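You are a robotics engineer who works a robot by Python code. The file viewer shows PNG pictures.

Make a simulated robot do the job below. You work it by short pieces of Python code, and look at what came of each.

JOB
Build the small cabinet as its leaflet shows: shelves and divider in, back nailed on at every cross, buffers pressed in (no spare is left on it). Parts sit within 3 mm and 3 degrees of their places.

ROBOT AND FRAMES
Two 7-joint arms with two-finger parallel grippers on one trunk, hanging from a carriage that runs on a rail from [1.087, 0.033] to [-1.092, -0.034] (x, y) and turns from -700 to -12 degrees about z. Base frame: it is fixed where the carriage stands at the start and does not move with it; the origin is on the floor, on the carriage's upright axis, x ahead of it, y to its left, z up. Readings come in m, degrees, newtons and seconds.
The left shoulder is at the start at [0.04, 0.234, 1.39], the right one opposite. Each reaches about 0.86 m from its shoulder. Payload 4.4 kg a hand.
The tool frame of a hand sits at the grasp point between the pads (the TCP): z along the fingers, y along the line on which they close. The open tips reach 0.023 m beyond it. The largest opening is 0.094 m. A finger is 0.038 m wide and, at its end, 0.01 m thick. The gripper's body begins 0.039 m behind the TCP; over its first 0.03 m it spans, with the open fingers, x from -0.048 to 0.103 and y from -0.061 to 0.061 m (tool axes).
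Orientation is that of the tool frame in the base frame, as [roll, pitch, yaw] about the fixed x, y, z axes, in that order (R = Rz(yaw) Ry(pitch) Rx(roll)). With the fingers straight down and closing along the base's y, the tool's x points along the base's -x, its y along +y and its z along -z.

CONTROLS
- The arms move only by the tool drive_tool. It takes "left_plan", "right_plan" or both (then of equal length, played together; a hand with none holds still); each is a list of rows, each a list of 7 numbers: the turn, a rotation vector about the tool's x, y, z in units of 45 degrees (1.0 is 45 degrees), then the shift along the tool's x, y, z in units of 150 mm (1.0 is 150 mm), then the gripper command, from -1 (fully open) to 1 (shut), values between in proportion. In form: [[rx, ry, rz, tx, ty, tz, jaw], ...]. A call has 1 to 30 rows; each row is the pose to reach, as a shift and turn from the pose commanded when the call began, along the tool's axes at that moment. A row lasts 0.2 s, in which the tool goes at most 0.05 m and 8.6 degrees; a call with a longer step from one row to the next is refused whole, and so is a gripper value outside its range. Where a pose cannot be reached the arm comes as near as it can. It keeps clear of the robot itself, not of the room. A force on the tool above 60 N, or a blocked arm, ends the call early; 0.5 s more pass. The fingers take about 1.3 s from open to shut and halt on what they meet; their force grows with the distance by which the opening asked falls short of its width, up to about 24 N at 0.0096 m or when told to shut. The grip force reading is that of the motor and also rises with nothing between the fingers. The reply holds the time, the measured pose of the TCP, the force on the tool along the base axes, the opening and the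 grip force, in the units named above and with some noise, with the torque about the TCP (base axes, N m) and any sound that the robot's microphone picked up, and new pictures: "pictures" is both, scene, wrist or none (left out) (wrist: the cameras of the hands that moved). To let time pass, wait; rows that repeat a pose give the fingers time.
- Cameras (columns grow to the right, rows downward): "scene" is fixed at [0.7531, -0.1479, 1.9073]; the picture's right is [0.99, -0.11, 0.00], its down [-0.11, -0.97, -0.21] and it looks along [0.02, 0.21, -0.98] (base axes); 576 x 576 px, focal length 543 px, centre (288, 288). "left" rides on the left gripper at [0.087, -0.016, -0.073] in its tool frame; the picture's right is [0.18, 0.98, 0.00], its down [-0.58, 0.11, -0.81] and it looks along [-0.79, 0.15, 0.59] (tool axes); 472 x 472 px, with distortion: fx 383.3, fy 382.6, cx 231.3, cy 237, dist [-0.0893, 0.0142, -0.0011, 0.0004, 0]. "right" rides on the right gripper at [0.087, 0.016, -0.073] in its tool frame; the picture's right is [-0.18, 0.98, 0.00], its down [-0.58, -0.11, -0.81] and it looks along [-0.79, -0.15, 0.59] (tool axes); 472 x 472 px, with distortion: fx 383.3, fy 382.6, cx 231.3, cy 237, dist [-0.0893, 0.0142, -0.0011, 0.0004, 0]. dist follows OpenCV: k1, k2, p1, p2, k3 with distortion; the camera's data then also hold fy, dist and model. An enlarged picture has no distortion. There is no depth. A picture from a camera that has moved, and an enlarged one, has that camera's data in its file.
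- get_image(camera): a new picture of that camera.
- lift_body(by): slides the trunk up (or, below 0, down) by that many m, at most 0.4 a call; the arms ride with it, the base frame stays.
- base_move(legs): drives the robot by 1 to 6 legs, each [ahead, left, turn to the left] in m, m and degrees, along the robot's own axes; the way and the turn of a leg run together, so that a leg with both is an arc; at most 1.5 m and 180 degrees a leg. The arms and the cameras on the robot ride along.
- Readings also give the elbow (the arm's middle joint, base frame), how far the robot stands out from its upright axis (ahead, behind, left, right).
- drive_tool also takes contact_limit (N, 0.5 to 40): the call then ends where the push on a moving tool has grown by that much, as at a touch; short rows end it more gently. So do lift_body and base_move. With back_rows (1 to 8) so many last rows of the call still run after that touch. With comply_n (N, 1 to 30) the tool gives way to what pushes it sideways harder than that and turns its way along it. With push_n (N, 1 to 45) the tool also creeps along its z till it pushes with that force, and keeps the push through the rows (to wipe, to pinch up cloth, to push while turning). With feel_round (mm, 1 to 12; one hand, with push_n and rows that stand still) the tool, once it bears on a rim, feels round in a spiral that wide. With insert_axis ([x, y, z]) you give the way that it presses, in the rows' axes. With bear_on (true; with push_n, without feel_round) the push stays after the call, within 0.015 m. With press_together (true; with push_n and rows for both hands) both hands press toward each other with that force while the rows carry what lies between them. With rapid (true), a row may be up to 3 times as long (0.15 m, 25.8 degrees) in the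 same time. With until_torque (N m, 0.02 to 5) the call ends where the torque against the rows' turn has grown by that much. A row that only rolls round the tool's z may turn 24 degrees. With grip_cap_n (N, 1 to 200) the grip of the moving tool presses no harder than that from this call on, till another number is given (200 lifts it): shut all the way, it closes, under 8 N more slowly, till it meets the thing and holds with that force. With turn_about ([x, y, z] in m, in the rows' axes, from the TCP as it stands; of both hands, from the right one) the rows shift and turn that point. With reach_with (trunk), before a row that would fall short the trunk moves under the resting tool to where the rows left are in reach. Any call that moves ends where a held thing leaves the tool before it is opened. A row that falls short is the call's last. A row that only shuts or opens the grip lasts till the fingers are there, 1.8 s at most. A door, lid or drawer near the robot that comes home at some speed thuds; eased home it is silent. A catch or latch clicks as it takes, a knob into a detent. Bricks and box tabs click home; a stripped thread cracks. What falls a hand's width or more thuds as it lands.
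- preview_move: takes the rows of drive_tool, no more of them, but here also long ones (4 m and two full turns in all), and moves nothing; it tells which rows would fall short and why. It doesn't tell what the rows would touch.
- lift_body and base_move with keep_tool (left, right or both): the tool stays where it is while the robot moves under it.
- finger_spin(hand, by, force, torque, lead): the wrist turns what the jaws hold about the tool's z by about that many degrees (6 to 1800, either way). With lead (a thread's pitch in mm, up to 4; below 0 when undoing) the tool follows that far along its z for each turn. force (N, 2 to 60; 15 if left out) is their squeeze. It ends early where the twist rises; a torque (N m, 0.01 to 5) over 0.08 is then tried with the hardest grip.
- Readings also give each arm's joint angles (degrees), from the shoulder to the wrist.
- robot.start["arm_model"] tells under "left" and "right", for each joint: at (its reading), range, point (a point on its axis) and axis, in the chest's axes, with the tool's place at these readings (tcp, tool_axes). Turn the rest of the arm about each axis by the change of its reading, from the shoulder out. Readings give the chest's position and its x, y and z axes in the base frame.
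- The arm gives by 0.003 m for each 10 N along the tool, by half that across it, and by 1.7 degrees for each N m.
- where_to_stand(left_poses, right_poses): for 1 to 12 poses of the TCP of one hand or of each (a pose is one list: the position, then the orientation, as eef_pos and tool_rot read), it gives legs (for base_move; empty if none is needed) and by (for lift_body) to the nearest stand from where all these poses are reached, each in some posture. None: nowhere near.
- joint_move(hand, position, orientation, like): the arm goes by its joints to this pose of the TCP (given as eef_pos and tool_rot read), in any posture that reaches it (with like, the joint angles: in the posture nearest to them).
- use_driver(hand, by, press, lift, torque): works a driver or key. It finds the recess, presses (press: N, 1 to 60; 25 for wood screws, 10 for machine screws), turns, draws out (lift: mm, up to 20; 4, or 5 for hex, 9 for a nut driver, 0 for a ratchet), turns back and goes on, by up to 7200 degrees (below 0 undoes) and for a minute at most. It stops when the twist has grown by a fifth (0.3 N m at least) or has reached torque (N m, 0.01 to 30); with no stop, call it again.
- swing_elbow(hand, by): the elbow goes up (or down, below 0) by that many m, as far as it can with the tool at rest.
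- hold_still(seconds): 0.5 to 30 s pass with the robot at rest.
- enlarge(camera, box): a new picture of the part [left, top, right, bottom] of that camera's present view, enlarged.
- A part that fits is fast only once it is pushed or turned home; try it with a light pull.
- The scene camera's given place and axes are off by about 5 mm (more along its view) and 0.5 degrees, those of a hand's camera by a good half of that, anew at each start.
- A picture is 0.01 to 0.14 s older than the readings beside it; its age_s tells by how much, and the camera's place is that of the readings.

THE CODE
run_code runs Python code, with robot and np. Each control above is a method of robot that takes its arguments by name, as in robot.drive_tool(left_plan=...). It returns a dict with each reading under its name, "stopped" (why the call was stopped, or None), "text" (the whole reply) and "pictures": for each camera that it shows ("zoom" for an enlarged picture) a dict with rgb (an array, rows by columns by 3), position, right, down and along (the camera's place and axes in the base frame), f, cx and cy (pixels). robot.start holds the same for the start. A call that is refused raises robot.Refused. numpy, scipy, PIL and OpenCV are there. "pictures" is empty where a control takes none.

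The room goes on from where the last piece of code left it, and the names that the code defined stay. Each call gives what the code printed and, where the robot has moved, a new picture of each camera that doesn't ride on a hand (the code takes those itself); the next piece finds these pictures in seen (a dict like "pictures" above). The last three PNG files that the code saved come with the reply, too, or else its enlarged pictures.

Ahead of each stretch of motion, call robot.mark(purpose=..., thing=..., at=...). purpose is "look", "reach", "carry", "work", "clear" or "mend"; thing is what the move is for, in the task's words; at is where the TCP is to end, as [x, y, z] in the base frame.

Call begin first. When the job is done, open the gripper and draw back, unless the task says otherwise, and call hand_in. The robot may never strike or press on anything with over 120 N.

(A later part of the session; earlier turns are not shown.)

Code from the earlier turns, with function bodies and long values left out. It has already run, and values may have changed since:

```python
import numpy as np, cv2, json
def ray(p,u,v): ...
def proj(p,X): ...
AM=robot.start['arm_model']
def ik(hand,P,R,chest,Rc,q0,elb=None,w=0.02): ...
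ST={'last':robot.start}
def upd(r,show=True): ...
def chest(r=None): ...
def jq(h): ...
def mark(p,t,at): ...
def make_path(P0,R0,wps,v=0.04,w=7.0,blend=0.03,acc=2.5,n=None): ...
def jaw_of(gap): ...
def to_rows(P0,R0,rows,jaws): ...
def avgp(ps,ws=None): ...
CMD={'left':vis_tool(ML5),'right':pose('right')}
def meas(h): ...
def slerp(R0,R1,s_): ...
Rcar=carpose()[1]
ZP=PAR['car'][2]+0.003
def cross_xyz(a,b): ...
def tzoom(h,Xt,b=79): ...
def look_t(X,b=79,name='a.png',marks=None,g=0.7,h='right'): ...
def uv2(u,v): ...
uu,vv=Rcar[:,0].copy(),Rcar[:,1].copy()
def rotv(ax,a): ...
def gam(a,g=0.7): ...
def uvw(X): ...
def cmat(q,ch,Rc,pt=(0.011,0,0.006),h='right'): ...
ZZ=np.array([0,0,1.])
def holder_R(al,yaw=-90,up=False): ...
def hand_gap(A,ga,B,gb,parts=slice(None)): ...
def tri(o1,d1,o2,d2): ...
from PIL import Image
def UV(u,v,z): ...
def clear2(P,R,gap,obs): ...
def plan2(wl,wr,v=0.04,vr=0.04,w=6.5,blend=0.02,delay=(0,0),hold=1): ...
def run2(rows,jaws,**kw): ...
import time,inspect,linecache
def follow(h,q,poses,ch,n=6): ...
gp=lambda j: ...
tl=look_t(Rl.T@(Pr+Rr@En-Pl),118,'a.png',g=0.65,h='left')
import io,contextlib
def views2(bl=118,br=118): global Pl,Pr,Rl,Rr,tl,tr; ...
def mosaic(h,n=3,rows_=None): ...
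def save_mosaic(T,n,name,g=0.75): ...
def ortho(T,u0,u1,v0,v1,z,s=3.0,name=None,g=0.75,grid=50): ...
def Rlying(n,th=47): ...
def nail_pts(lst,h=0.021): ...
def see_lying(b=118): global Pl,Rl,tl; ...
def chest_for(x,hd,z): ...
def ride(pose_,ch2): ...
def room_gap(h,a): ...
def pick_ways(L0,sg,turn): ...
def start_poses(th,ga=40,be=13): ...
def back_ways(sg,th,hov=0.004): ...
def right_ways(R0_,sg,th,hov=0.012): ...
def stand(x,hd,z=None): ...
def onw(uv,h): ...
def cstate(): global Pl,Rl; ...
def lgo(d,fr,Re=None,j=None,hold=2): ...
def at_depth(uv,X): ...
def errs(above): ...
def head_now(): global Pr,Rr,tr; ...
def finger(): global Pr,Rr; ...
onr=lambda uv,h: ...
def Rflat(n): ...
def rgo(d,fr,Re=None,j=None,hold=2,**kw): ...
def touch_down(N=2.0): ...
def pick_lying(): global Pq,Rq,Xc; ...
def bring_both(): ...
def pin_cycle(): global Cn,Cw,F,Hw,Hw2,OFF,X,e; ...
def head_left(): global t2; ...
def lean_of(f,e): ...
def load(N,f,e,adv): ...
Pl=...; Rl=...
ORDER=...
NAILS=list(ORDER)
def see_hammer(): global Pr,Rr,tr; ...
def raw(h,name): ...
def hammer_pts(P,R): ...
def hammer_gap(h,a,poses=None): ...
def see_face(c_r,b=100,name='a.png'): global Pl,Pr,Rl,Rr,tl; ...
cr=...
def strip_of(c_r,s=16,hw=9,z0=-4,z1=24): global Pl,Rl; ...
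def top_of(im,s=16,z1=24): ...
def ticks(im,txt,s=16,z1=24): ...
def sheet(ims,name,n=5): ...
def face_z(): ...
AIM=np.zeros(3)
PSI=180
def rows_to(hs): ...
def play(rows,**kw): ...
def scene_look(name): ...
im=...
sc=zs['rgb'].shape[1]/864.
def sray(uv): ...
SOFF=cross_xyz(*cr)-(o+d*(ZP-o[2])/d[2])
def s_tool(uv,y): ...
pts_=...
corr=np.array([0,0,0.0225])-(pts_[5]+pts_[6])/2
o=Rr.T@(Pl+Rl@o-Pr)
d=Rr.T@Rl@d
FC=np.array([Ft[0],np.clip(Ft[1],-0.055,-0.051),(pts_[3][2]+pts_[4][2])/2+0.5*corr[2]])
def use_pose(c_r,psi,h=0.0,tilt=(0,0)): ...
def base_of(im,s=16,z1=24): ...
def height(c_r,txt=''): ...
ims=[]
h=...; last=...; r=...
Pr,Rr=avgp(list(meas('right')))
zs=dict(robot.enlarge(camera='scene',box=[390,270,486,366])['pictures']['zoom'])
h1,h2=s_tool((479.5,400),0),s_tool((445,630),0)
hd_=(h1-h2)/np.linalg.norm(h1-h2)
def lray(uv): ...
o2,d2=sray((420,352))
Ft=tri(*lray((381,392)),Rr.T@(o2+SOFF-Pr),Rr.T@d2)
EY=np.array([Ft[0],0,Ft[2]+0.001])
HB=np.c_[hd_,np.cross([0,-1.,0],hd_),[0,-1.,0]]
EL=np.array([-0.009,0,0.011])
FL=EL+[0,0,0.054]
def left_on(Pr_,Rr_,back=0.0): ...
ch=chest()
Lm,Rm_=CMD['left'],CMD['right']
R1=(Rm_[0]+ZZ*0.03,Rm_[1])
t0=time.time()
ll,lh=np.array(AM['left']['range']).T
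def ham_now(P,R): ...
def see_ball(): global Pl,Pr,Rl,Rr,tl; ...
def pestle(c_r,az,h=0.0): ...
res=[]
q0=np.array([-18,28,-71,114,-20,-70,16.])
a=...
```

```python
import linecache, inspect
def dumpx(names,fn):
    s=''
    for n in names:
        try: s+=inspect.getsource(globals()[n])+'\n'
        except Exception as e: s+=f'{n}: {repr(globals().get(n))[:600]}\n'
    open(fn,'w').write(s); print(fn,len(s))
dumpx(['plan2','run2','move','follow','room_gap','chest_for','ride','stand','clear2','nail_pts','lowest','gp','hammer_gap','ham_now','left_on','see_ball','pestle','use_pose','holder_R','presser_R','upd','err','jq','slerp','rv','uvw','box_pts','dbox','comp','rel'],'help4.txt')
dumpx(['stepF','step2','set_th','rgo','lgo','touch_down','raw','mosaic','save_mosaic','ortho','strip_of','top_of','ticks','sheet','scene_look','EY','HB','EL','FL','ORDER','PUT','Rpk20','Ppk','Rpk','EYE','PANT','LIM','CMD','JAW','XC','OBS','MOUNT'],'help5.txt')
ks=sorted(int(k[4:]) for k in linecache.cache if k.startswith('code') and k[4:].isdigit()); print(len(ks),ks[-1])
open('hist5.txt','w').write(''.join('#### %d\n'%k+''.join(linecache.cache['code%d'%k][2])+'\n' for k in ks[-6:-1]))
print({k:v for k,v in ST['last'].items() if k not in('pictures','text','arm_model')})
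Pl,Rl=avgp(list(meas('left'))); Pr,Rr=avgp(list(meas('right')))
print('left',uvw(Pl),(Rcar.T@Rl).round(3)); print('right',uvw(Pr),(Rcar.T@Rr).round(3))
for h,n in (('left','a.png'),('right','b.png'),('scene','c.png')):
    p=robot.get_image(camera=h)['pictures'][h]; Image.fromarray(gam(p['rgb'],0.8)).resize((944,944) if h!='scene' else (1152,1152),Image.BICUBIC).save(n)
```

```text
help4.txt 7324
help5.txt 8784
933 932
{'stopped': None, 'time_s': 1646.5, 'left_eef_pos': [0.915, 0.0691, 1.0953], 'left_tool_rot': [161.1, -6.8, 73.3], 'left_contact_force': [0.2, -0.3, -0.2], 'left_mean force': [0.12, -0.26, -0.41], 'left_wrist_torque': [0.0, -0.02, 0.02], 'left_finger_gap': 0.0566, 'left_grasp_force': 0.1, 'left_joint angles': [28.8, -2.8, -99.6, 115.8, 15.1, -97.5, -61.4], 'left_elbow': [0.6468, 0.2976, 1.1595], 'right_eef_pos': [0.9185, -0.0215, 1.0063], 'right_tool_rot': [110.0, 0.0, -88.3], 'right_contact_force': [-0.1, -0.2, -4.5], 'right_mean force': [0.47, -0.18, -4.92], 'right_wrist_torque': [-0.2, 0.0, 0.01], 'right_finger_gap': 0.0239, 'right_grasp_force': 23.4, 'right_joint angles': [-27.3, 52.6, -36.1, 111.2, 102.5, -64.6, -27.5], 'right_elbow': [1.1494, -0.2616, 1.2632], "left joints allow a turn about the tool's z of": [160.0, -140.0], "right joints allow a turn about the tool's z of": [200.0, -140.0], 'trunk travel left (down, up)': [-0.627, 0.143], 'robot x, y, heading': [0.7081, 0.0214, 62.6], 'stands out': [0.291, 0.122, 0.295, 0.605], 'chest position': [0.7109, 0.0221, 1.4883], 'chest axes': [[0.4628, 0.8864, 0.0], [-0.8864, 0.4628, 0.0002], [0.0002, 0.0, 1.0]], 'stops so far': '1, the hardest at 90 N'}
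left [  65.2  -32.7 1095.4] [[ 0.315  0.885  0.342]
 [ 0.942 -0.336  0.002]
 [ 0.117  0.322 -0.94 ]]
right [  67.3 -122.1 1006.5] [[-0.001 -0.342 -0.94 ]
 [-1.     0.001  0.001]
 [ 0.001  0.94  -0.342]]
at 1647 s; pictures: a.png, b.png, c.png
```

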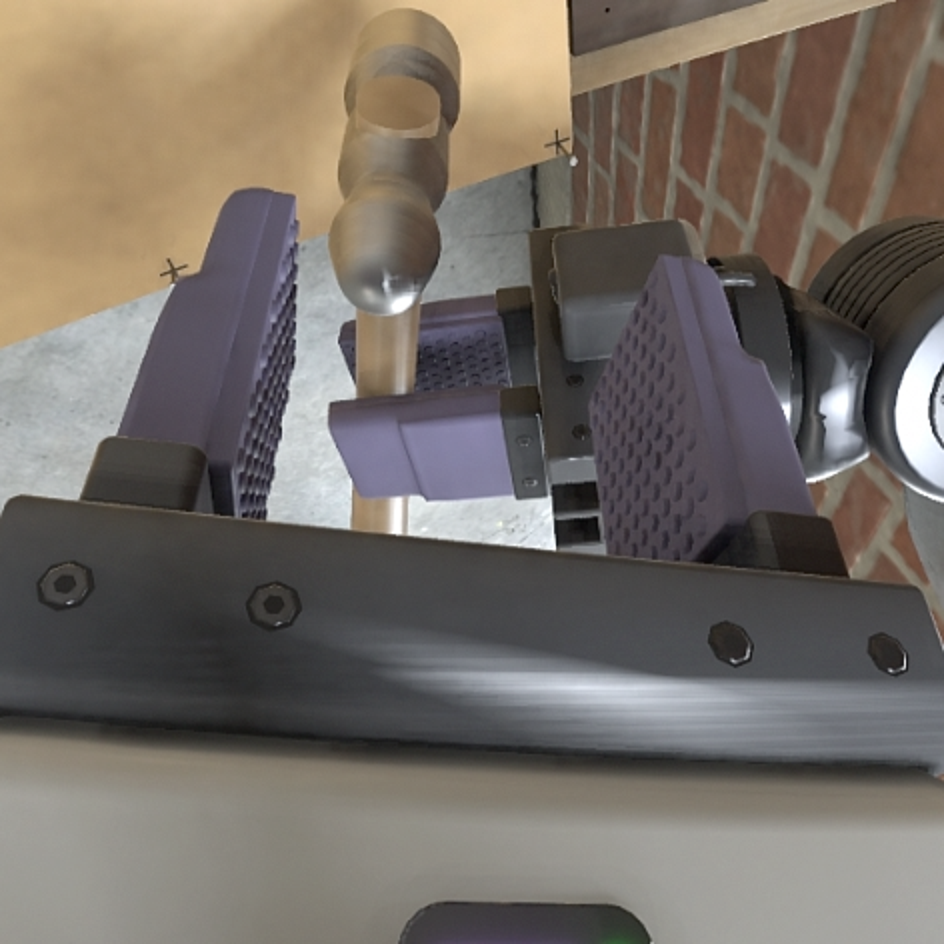

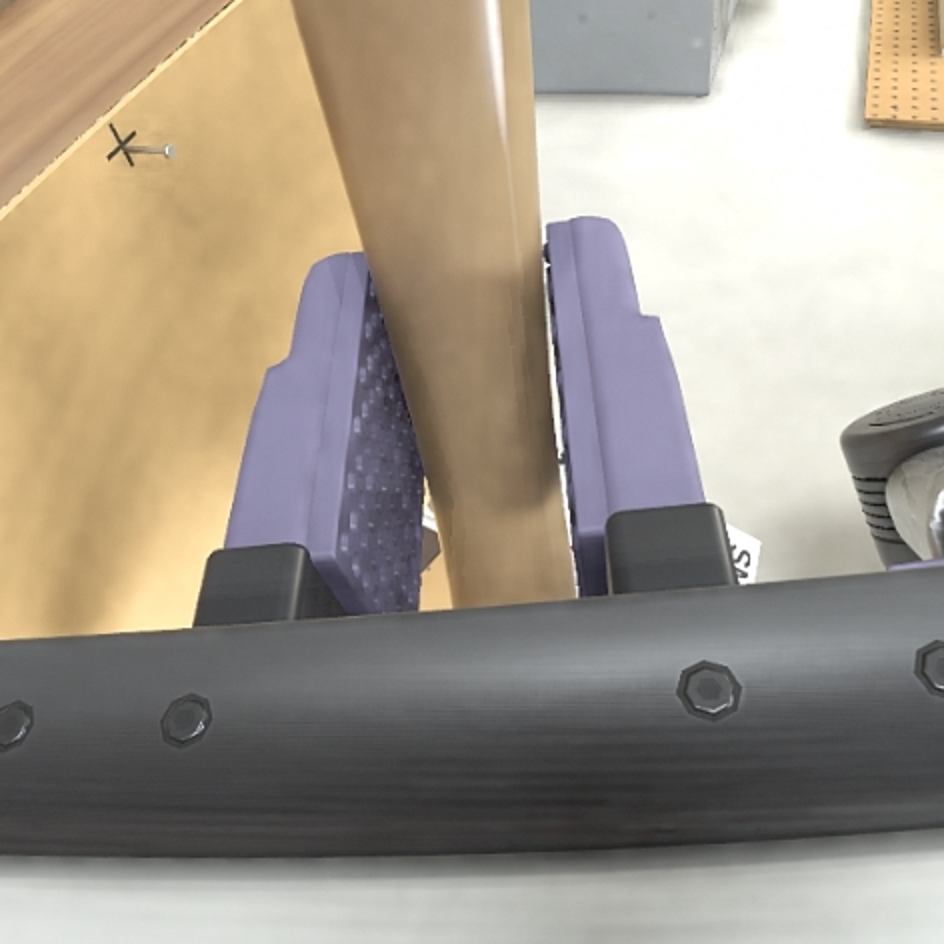

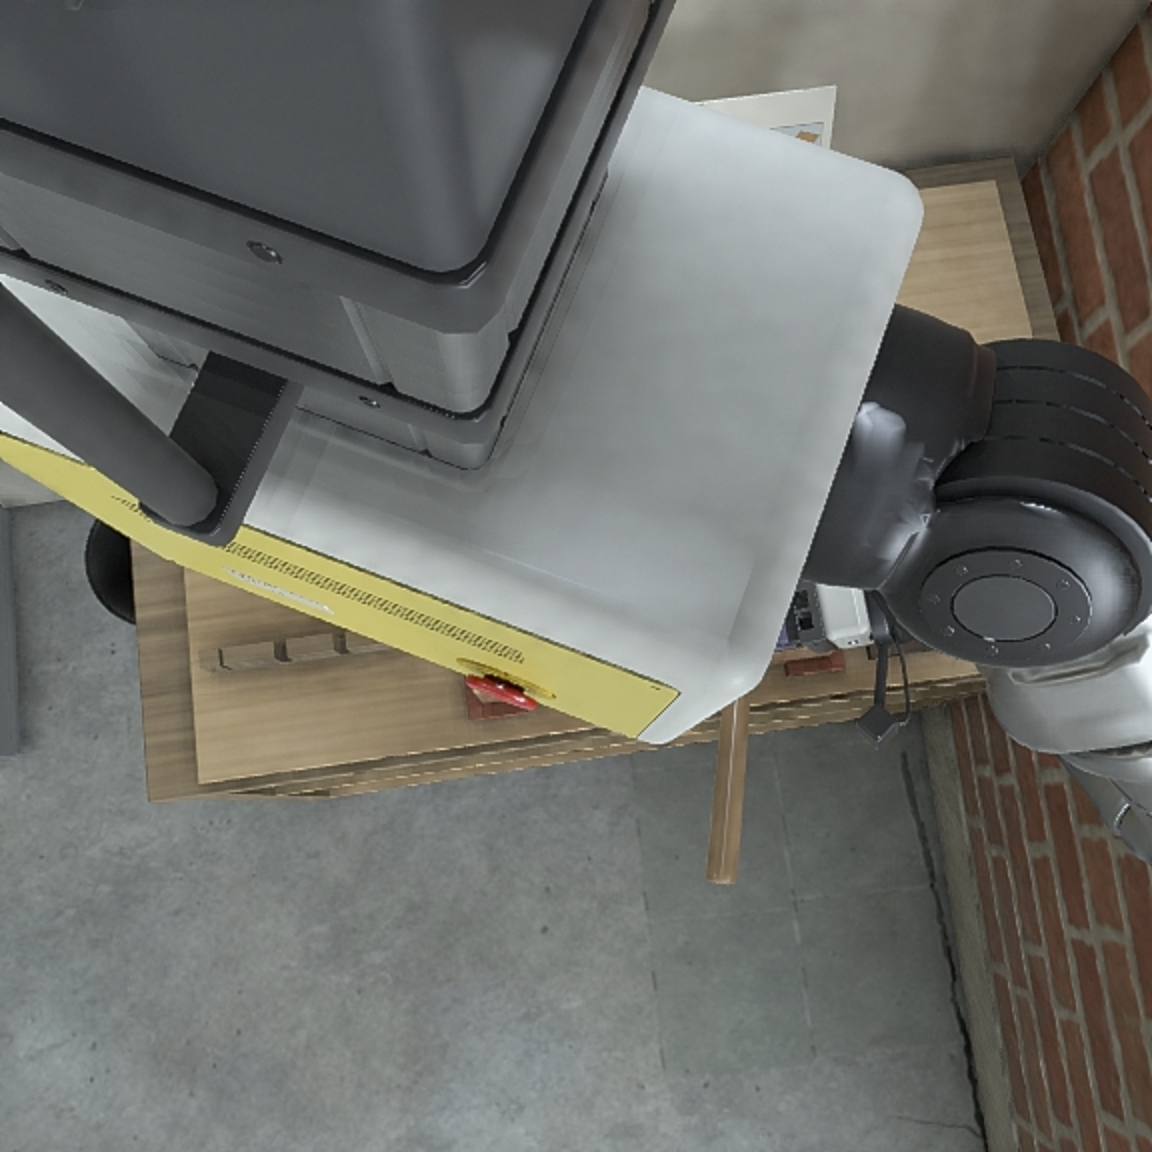

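View /workdir/runs/start0/help4.txt

```text
     1	def plan2(wl,wr,v=0.04,vr=0.04,w=6.5,blend=0.02,delay=(0,0),hold=1):
     2	    rows={};jaws={}
     3	    for h,wp,dl,v_ in (('left',wl,delay[0],v),('right',wr,delay[1],vr)):
     4	        r_=make_path(*CMD[h],wp,v_,w,blend); j_=jaw_list(h,wp,r_); rows[h]=[CMD[h]+(0,)]*dl+r_; jaws[h]=[JAW[h]]*dl+j_
     5	    N=max(len(x) for x in rows.values())+hold
     6	    for h in rows: rows[h]+=[rows[h][-1]]*(N-len(rows[h])); jaws[h]+=[jaws[h][-1]]*(N-len(jaws[h]))
     7	    gp=lambda j: max(0,(1-j)/2*0.101-0.007)
     8	    print(N,'rows; hand gaps',[round(hand_gap(a[:2],gp(ja),b[:2],gp(jb))*1000) for a,b,ja,jb in zip(rows['left'],rows['right'],jaws['left'],jaws['right'])])
     9	    ch=chest(); sp={}
    10	    for h in rows:
    11	        sim(h,jq(h),rows[h],*ch,label=h); sp[h]=[arm_spheres(o[1],x[0],x[1],h) for o,x in zip(track(h,jq(h),[x[:2] for x in rows[h]],[ch[0]]*N,[ch[1]]*N),rows[h])]
    12	    print('arm to arm',round(min((np.linalg.norm(a[0][:,None]-b[0][None],axis=2)-a[1][:,None]-b[1][None]).min() for a,b in zip(sp['left'],sp['right'])),3))
    13	    return rows,jaws
    14	
    15	def run2(rows,jaws,**kw):
    16	    N=len(rows['left']); nc=int(np.ceil(N/30)); m=int(np.ceil(N/nc))
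    17	    for i in range(0,N,m):
    18	        r=robot.drive_tool(**{h+'_plan':to_rows(*CMD[h],rows[h][i:i+m],jaws[h][i:i+m]) for h in rows},pictures='none',**kw); upd(r,False)
    19	        for h in rows: CMD[h]=rows[h][min(i+m,N)-1][:2]; JAW[h]=jaws[h][min(i+m,N)-1]
    20	        if r['stopped']:
    21	            for h in CMD: CMD[h]=avgp(list(meas(h)))
    22	            break
    23	    print(r['stopped'],r['left_contact_force'],r['right_contact_force'],r['left_finger_gap'],r['right_finger_gap'],[l for l in r['text'].split('\n') if l.startswith('heard')]); return r
    24	
    25	def move(h,wps,v=0.04,w=7.0,blend=0.03,dry=False,show=True,check=True,hold=0,n=None,gain=None,**kw):
    26	    P0,R0=CMD[h]; rows=make_path(P0,R0,wps,v,w,blend,n=n); jaws=jaw_list(h,wps,rows)
    27	    rows+= [rows[-1]]*hold; jaws+=[jaws[-1]]*hold
    28	    if check or dry: sim(h,jq(h),rows,*chest(),label='sim')
    29	    if dry: return
    30	    nc=int(np.ceil(len(rows)/30)); m=int(np.ceil(len(rows)/nc))
    31	    for i in range(0,len(rows),m):
    32	        r=robot.drive_tool(**{h+'_plan':to_rows(P0,R0,rows[i:i+m],jaws[i:i+m])},**kw); upd(r,False)
    33	        P0,R0=rows[min(i+m,len(rows))-1][:2]; JAW[h]=jaws[min(i+m,len(rows))-1]; CMD[h]=(P0,R0)
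    34	        if r['stopped']: break
    35	    if show: rep(r,[h])
    36	    if r['stopped']: NK[h]=0; fuse(h,None,show)
    37	    else: fuse(h,gain,show)
    38	    return r
    39	
    40	def follow(h,q,poses,ch,n=6):
    41	    tg=[]
    42	    for A,B in zip(poses,poses[1:]): tg+=seg(A,B,max(2,int(max(np.linalg.norm(A[0]-B[0])/0.05,np.degrees(np.linalg.norm(rv(B[1]@A[1].T)))/12))+1))
    43	    o=track(h,q,tg,[ch[0]]*len(tg),[ch[1]]*len(tg)); Q=np.array([q]+[x[0] for x in o]); lo,hi=np.array(AM[h]['range']).T
    44	    return dict(q=Q[-1],Q=Q,err=max(x[2] for x in o)+max(x[3] for x in o)*0.002,mg=np.minimum(Q-lo,hi-Q)[1:].min(),tr=np.abs(np.diff(Q,axis=0)).sum(),o=o,tg=tg)
    45	
    46	def room_gap(h,a):
    47	    best=9
    48	    for (qq,pts,e_,ea),x in zip(a['o'],a['tg']):
    49	        X,r_,nm=arm_spheres(pts,x[0],x[1],h); k_=[i for i,s_ in enumerate(nm) if s_ in('upper','elbow','fore','wrist')]
    50	        for kx in ('wall','brick','leaflet','bench','nails'): best=min(best,float((dbox(OBS[kx],X[k_])-r_[k_]).min()))
    51	    return best
    52	
    53	def chest_for(x,hd,z):
    54	    b=ST['last']['robot x, y, heading']; c,Rc=chest(); o=RZ(hd-b[2])@(c-[b[0],b[1],0]); o[2]=z
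    55	    return np.array([x,b[1]+(x-b[0])*0.0307,0])+o,RZ(hd-b[2])@Rc
    56	
    57	def ride(pose_,ch2):
    58	    c,Rc=chest(); return ch2[0]+ch2[1]@Rc.T@(pose_[0]-c),ch2[1]@Rc.T@pose_[1]
    59	
    60	def stand(x,hd,z=None):
    61	    b=ST['last']['robot x, y, heading']; legs=[]
    62	    if abs(x-b[0])>0.005: d=RZ(-b[2])@np.array([x-b[0],(x-b[0])*0.0307,0]); legs.append([float(d[0]),float(d[1]),0.0])
    63	    if abs(hd-b[2])>0.5: legs.append([0.0,0.0,float(hd-b[2])])
    64	    if legs: r=robot.base_move(legs=legs); upd(r,False); print('base',r['robot x, y, heading'],r['stopped'])
    65	    if z is not None and abs(z-chest()[0][2])>0.008: r=robot.lift_body(by=float(z-chest()[0][2])); upd(r,False); print('chest',chest()[0],r['stopped'])
    66	    for h in CMD: CMD[h]=avgp(list(meas(h)))
    67	
    68	def clear2(P,R,gap,obs):
    69	    """exact-ish: obstacle surface points against the hand's boxes"""
    70	    out={}
    71	    for nm,X in obs.items():
    72	        Q=(X-P)@R; best=(9,0)
    73	        for i,(a,b) in enumerate(hb2(gap)):
    74	            e=np.maximum(a-Q,Q-b); d=np.where((e>0).any(1),np.linalg.norm(np.maximum(e,0),axis=1),e.max(1)).min()
    75	            if d<best[0]: best=(d,i)
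    76	        out[nm]=(round(float(best[0])*1000,1),best[1])
    77	    return out
    78	
    79	def nail_pts(lst,h=0.021): return np.array([cross_xyz(*c_)+ZZ*z for c_ in lst for z in (0.008,0.015,h)])
    80	
    81	def lowest(P,R,gap): return (P+box_pts(hand_boxes(gap))@R.T)[:,2].min()
    82	
    83	gp=lambda j: max(0,(1-j)/2*0.101-0.007)
    84	
    85	def hammer_gap(h,a,poses=None):
    86	    best=9
    87	    for i,((qq,pts,e_,ea),x) in enumerate(zip(a['o'],a['tg'])):
    88	        X_,r_,nm=arm_spheres(pts,x[0],x[1],h); k_=[n for n,s_ in enumerate(nm) if h=='left' or s_ in('upper','elbow','fore')]
    89	        for y in ([x] if poses is None else poses): best=min(best,float((np.linalg.norm(X_[k_][:,None]-hammer_pts(*y[:2])[None],axis=2)-r_[k_][:,None]).min()-0.016))
    90	    return best
    91	
    92	def ham_now(P,R): Rh=R@HB; E=P+R@EY; return np.array([E-Rh[:,0]*x for x in np.linspace(0,0.29,16)]+[E+Rh[:,2]*s for s in (-0.039,-0.02,0.025,0.042)])
    93	
    94	def left_on(Pr_,Rr_,back=0.0): R=Rr_@HB; return Pr_+Rr_@EY-R@EL-R[:,2]*back,R
    95	
    96	def see_ball():
    97	    global Pl,Rl,Pr,Rr,tl
    98	    Pl,Rl=avgp(list(meas('left'))); Pr,Rr=avgp(list(meas('right'))); E=Pr+Rr@EY; Rh=Rr@HB; mk=[Rl.T@(x-Pl) for x in (E-Rh[:,2]*0.039,E,E+Rh[:,2]*0.054,E-Rh[:,0]*0.06)]
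    99	    tl=look_t(mk[1],236,'a.png',g=0.7,marks=mk,h='left'); print('ball, eye, face, handle marks',(proj(tl,mk)*2+.5).round(0).tolist(),(np.array(mk[:2])*1000).round(1).tolist()); raw('right','b.png')
   100	
   101	def pestle(c_r,az,h=0.0): R=holder_R(0,-90+az); return cross_xyz(*c_r)+ZZ*h-R@FL,R
   102	
   103	def use_pose(c_r,psi,h=0.0,tilt=(0,0)):
   104	    z=-uu; y=ZZ; R=rotv(ZZ,psi-180)@np.c_[np.cross(y,z),y,z]@rotv([1,0,0],tilt[0])@rotv([0,0,1],tilt[1]); return cross_xyz(*c_r)+ZZ*h-R@FC,R
   105	
   106	def holder_R(al,yaw=-90,up=False):
   107	    return RZ(yaw+180)@rotv(uu,-al)@Rd if up else RZ(yaw)@rotv(uu,al)@Rd
   108	
   109	def presser_R(be,yaw=90): return RZ(yaw)@rotv(uu,be)@Rd
   110	
   111	def upd(r,show=True):
   112	    if 'left_eef_pos' in r: ST['last']=r
   113	    if show: rep(r)
   114	    return r
   115	
   116	def err(h='right'):
   117	    a,b,c=meas(h); m=np.mean([a[0],b[0],c[0]],0); return CMD[h][1].T@(m-CMD[h][0])
   118	
   119	def jq(h): return np.array(ST['last'][h+'_joint angles'],float)
   120	
   121	def slerp(R0,R1,s_): return Rot.from_rotvec(rv(R1@R0.T)*s_).as_matrix()@R0
   122	
   123	def rv(R):
   124	    v=np.array([R[2,1]-R[1,2],R[0,2]-R[2,0],R[1,0]-R[0,1]])/2; s_=np.sqrt(v@v); c_=(R[0,0]+R[1,1]+R[2,2]-1)/2
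   125	    if s_<1e-4: return v if c_>0 else Rot.from_matrix(R).as_rotvec()
   126	    return v*np.arctan2(s_,c_)/s_
   127	
   128	def uvw(X): return (Rcar.T@(X-C0)*1000).round(1)
   129	
   130	def box_pts(B):
   131	    out=[]
   132	    for a,b in B:
   133	        G=np.stack(np.meshgrid(*[np.linspace(a[i],b[i],max(2,int((b[i]-a[i])/0.005)+1)) for i in range(3)],indexing='ij'),-1).reshape(-1,3)
   134	        out.append(G[((np.abs(G-a)<1e-9)|(np.abs(G-b)<1e-9)).sum(1)>=2])
   135	    return np.vstack(out)
   136	
   137	def dbox(b,X):
   138	    d=np.abs((np.atleast_2d(X)-b[0])@b[1])-b[2]
   139	    return np.linalg.norm(np.maximum(d,0),axis=1)+np.minimum(d.max(1),0)
   140	
   141	def comp(A,B): return A[0]+A[1]@B[0],A[1]@B[1]
   142	
   143	def rel(A,B): return A[1].T@(B[0]-A[0]),A[1].T@B[1]
   144	
   145	
```

View /workdir/runs/start0/help5.txt

```text
     1	def stepF(dl,dr,**kw):
     2	    cv=lambda d: None if d is None else np.array(d,float)@M_.T
     3	    import io,contextlib
     4	    with contextlib.redirect_stdout(io.StringIO()): F=step2(cv(dl),cv(dr),**kw)
     5	    F={h:M_.T@F[h] for h in F}; r=ST['last']
     6	    print('FL',F['left'].round(1),'FR',F['right'].round(1),'gaps',r['left_finger_gap'],r['right_finger_gap'],'grip',r['left_grasp_force'],r['stopped'] or '',[l for l in r['text'].split('\n') if 'sound' in l.lower()]); return F
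     7	
     8	def step2(dl,dr,fr=(0.5,0.85,1),hold=2,jl=None,jr=None,**kw):
     9	    plans={}; js={'left':JAW['left'] if jl is None else jl,'right':JAW['right'] if jr is None else jr}; D={}
    10	    for h,d in (('left',dl),('right',dr)):
    11	        if d is None: continue
    12	        d=np.array(d,float)*0.001; P,R=CMD[h]
    13	        pts=[Rcar@x for x in d] if d.ndim==2 else [Rcar@d*k_ for k_ in fr]; pts+=[pts[-1]]*hold; D[h]=pts[-1]
    14	        plans[h+'_plan']=[[0,0,0,*(R.T@x/0.15),js[h]] for x in pts]
    15	    r=robot.drive_tool(**plans,pictures='none',**kw); upd(r,False)
    16	    for h in D: CMD[h]=(CMD[h][0]+D[h],CMD[h][1]); JAW[h]=js[h]
    17	    F={h:Rcar.T@np.array(r.get(h+'_mean force',r[h+'_contact_force'])) for h in CMD}
    18	    print('FL',F['left'].round(1),'FR',F['right'].round(1),'gaps',r['left_finger_gap'],r['right_finger_gap'],r['stopped'] or '',[l for l in r['text'].split('\n') if 'sound' in l.lower()]); return F
    19	
    20	def set_th(t):
    21	    global TH_,F0,G0,RF,M_
    22	    TH_=t; F0=RZ(-t)@uu; G0=np.cross(ZZ,F0); RF=np.c_[F0,G0,ZZ]; M_=Rcar.T@RF
    23	
    24	def rgo(d,fr,Re=None,j=None,hold=2,**kw):
    25	    Pc,Rc=CMD['right']; Re=Rc if Re is None else Re; j=JAW['right'] if j is None else j
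    26	    rows=[(Pc+np.r_[d[:2]*a,d[2]*b],slerp(Rc,Re,a)) for a,b in list(fr)+[(1,1)]*hold]
    27	    r=robot.drive_tool(right_plan=to_rows(Pc,Rc,rows,[j]*len(rows)),pictures='none',**kw); upd(r,False); CMD['right']=rows[-1]; JAW['right']=j
    28	    if r['stopped']: CMD['right']=avgp(list(meas('right')))
    29	    f=np.array(r.get('right_mean force',r['right_contact_force'])); print('F',f.round(1),r['right_finger_gap'],r['stopped'] or '',[l for l in r['text'].split('\n') if l.startswith('heard')] or ''); return f
    30	
    31	def lgo(d,fr,Re=None,j=None,hold=2):
    32	    Pc,Rc=CMD['left']; Re=Rc if Re is None else Re; j=JAW['left'] if j is None else j; X=Pc+Rc@CN; rows=[]
    33	    for a,b in list(fr)+[(1,1)]*hold: R_=slerp(Rc,Re,a); rows.append((X+np.r_[d[:2]*a,d[2]*b]-R_@CN,R_))
    34	    r=robot.drive_tool(left_plan=to_rows(Pc,Rc,rows,[j]*len(rows)),pictures='none'); upd(r,False); CMD['left']=rows[-1]; JAW['left']=j
    35	    f=np.array(r.get('left_mean force',r['left_contact_force'])); e=cstate(); print('corner',e.round(1),'F',f.round(1),r['left_finger_gap'],r['stopped'] or ''); return f,e
    36	
    37	def touch_down(N=2.0):
    38	    Pm=avgp(list(meas('right')))[0]; f=rgo(-ZZ*(Pm[2]-0.023-ZP+0.0006),((1,0.6),(1,1)))
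    39	    for i in range(4):
    40	        if f[2]>N: break
    41	        f=rgo(-ZZ*0.0008,((1,1),))
    42	    return f
    43	
    44	def raw(h,name): Image.fromarray(gam(robot.get_image(camera=h)['pictures'][h]['rgb'],0.75)).resize((944,944),Image.BICUBIC).save(name)
    45	
    46	def mosaic(h,n=3,rows_=None):
    47	    """the camera's whole view from n x n enlargements, as pinhole tiles"""
    48	    W=576 if h=='scene' else 472; b=W//n; T=[]
    49	    for i in (range(n) if rows_ is None else rows_):
    50	        for j_ in range(n): T.append(robot.enlarge(camera=h,box=[j_*b,i*b,(j_+1)*b,(i+1)*b])['pictures']['zoom'])
    51	    return T
    52	
    53	def save_mosaic(T,n,name,g=0.75): Image.fromarray(gam(np.vstack([np.hstack([t['rgb'] for t in T[i:i+n]]) for i in range(0,len(T),n)]),g)).save(name)
    54	
    55	def ortho(T,u0,u1,v0,v1,z,s=3.0,name=None,g=0.75,grid=50):
    56	    U,V=np.meshgrid(np.arange(u0,u1,1/s),np.arange(v1,v0,-1/s)); X=np.r_[C0[:2],z*0.001]+(U.reshape(-1,1)*uu+V.reshape(-1,1)*vv)*0.001; out=np.zeros(U.shape+(3,),np.uint8)
    57	    for t in T:
    58	        p=proj(t,X).reshape(U.shape+(2,)).astype(np.float32); H,W=t['rgb'].shape[:2]; fr=((X-np.array(t['position']))@np.array(t['along'])>0).reshape(U.shape)
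    59	        m=fr&(p[...,0]>-0.6)&(p[...,0]<W-0.4)&(p[...,1]>-0.6)&(p[...,1]<H-0.4)
    60	        if m.any(): out[m]=cv2.remap(t['rgb'],p[...,0],p[...,1],cv2.INTER_LINEAR,borderMode=cv2.BORDER_REPLICATE)[m]
    61	    out=np.ascontiguousarray(gam(out,g))
    62	    if grid:
    63	        for u in range(int(np.ceil(u0/grid))*grid,int(u1),grid): x=int((u-u0)*s); cv2.line(out,(x,0),(x,8),(255,0,0),1); cv2.putText(out,str(u),(x+2,20),0,0.45,(255,0,0),1)
    64	        for v in range(int(np.ceil(v0/grid))*grid,int(v1),grid): y=int((v1-v)*s); cv2.line(out,(0,y),(8,y),(255,0,0),1); cv2.putText(out,str(v),(10,y+4),0,0.45,(255,0,0),1)
    65	    if name: Image.fromarray(out).save(name)
    66	    return out
    67	
    68	def strip_of(c_r,s=16,hw=9,z0=-4,z1=24):
    69	    """the nail as the left camera sees it, on an upright plane through its cross"""
    70	    global Pl,Rl
    71	    Pl,Rl=avgp(list(meas('left'))); c=cross_xyz(*c_r); c[2]=ZP; t=tzoom('left',Rl.T@(c+ZZ*0.01-Pl),79); o=Pl+Rl@t['position']; a=np.cross(c-o,ZZ); a/=np.linalg.norm(a)
    72	    A,Z=np.meshgrid(np.arange(-hw,hw,1/s),np.arange(z1,z0,-1/s)); Xw=c+(A.reshape(-1,1)*a+Z.reshape(-1,1)*ZZ)*0.001; p=proj(t,(Xw-Pl)@Rl).reshape(A.shape+(2,)).astype(np.float32)
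    73	    return cv2.remap(t['rgb'],p[...,0],p[...,1],cv2.INTER_CUBIC)
    74	
    75	def top_of(im,s=16,z1=24):
    76	    g=cv2.GaussianBlur(im.astype(np.float32),(0,0),1.5); k_=int(1.3*s); b=cv2.blur(g,(k_,3)); o=int(3.0*s); c=np.minimum(np.linalg.norm(b-np.roll(b,o,1),axis=2),np.linalg.norm(b-np.roll(b,-o,1),axis=2))
    77	    W=c.shape[1]; c=c[:,W//2-3*s:W//2+3*s].max(1); m=np.convolve(c>22,np.ones(s)/s,'same')>0.8; i=np.flatnonzero(m); return z1-(i[0]-0.3*s)/s if len(i) else 0.0
    78	
    79	def ticks(im,txt,s=16,z1=24):
    80	    im=np.ascontiguousarray(gam(im,0.75))
    81	    for z in range(0,z1,2): y=int((z1-z)*s); cv2.line(im,(0,y),(22 if z%10==0 else 9,y),(0,255,255),1)
    82	    cv2.putText(im,txt,(26,16),0,0.55,(0,255,0),2); return im
    83	
    84	def sheet(ims,name,n=5):
    85	    ims=list(ims)
    86	    while len(ims)%n: ims.append(ims[-1]*0)
    87	    Image.fromarray(np.vstack([np.hstack(ims[i:i+n]) for i in range(0,len(ims),n)])).save(name)
    88	
    89	def scene_look(name):
    90	    z=robot.enlarge(camera='scene',box=[390,270,486,366])['pictures']['zoom']; Image.fromarray(z['rgb']).resize((864,864),Image.BICUBIC).save(name)
    91	
    92	EY: array([-0.0813,  0.    , -0.0235])
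    93	HB: array([[-0.941 ,  0.3385,  0.    ],
    94	       [ 0.    ,  0.    , -1.    ],
    95	       [-0.3385, -0.941 ,  0.    ]])
    96	EL: array([-0.009,  0.   ,  0.011])
    97	FL: array([-0.009,  0.   ,  0.065])
    98	ORDER: [(0.1725, -0.1225), (0.1725, -0.042), (0.1725, 0.042), (0.1725, 0.1225), (0.09, -0.1225), (0.0, -0.1225), (-0.09, -0.1225), (0.09, 0.1225), (0.0, 0.1225), (-0.09, 0.1225), (-0.1725, 0.1225), (-0.1725, 0.042), (-0.1725, -0.042), (-0.1725, -0.1225)]
    99	PUT: (array([1.256 , 0.1997, 0.8091]), array([[ 0.0236, -0.9402,  0.3398],
   100	       [-0.9997, -0.0219,  0.0087],
   101	       [-0.0007, -0.3399, -0.9405]]))
   102	Rpk20: array([[ 0.0247, -0.9394,  0.3419],
   103	       [-0.9997, -0.0232,  0.0084],
   104	       [-0.    , -0.342 , -0.9397]])
   105	Ppk: array([1.2569, 0.1996, 0.8087])
   106	Rpk: array([[ 0.0247, -0.9394,  0.3419],
   107	       [-0.9997, -0.0232,  0.0084],
   108	       [-0.    , -0.342 , -0.9397]])
   109	EYE: array([1.2584, 0.2747, 0.7993])
   110	PANT: (array([0.8478, 0.0995, 0.8836]), array([[ 0.9998, -0.0196, -0.    ],
   111	       [ 0.0196,  0.9998, -0.    ],
   112	       [ 0.    ,  0.    ,  1.    ]]))
   113	LIM: {'left': array([[ -66.,  -23., -147.,    2., -164., -115., -172.],
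   114	       [ 170.,  147.,  147.,  144.,  164.,  115.,  172.]]), 'right': array([[ -66.,  -23., -147.,    2., -164., -115., -172.],
   115	       [ 170.,  147.,  147.,  144.,  164.,  115.,  172.]])}
   116	CMD: {'left': (array([0.9129, 0.0701, 1.0959]), array([[ 0.288 ,  0.8945,  0.3418],
   117	       [ 0.9506, -0.3102,  0.0109],
   118	       [ 0.1158,  0.3218, -0.9397]])), 'right': (array([ 0.9202, -0.0195,  1.006 ]), array([[ 0.0318, -0.3418, -0.9392],
   119	       [-0.9995, -0.0109, -0.0299],
   120	       [ 0.    ,  0.9397, -0.342 ]]))}
   121	JAW: {'left': -0.1914893617021276, 'right': 1.0}
   122	XC: array([-7.6955, -7.2502, -4.7959, -8.2547, -3.7813, -9.1971])
   123	OBS: {'wall': (array([0.469 , 1.0149, 1.2   ]), array([[ 0.9995, -0.0307,  0.    ],
   124	       [ 0.0307,  0.9995,  0.    ],
   125	       [ 0.    ,  0.    ,  1.    ]]), array([3. , 0.5, 1.5])), 'brick': (array([1.8841, 0.0579, 1.2   ]), array([[ 0.9995, -0.0307,  0.    ],
   126	       [ 0.0307,  0.9995,  0.    ],
   127	       [ 0.    ,  0.    ,  1.    ]]), array([0.5, 3. , 1.5])), 'bench': (array([0.8388, 0.2159, 0.386 ]), array([[ 0.9995, -0.0307,  0.    ],
   128	       [ 0.0307,  0.9995,  0.    ],
   129	       [ 0.    ,  0.    ,  1.    ]]), array([0.52 , 0.3  , 0.386])), 'leaflet': (array([0.8413, 0.3613, 0.9295]), array([[ 0.9997
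   130	MOUNT: {'left': (array([ 0.0873, -0.0162, -0.0732]), array([[ 0.1819, -0.5827, -0.7921],
   131	       [ 0.9833,  0.1078,  0.1465],
   132	       [ 0.    , -0.8055,  0.5926]])), 'right': (array([ 0.0873,  0.0162, -0.0732]), array([[-0.1819, -0.5827, -0.7921],
   133	       [ 0.9833, -0.1078, -0.1465],
   134	       [ 0.    , -0.8055,  0.5926]]))}
   135	
```

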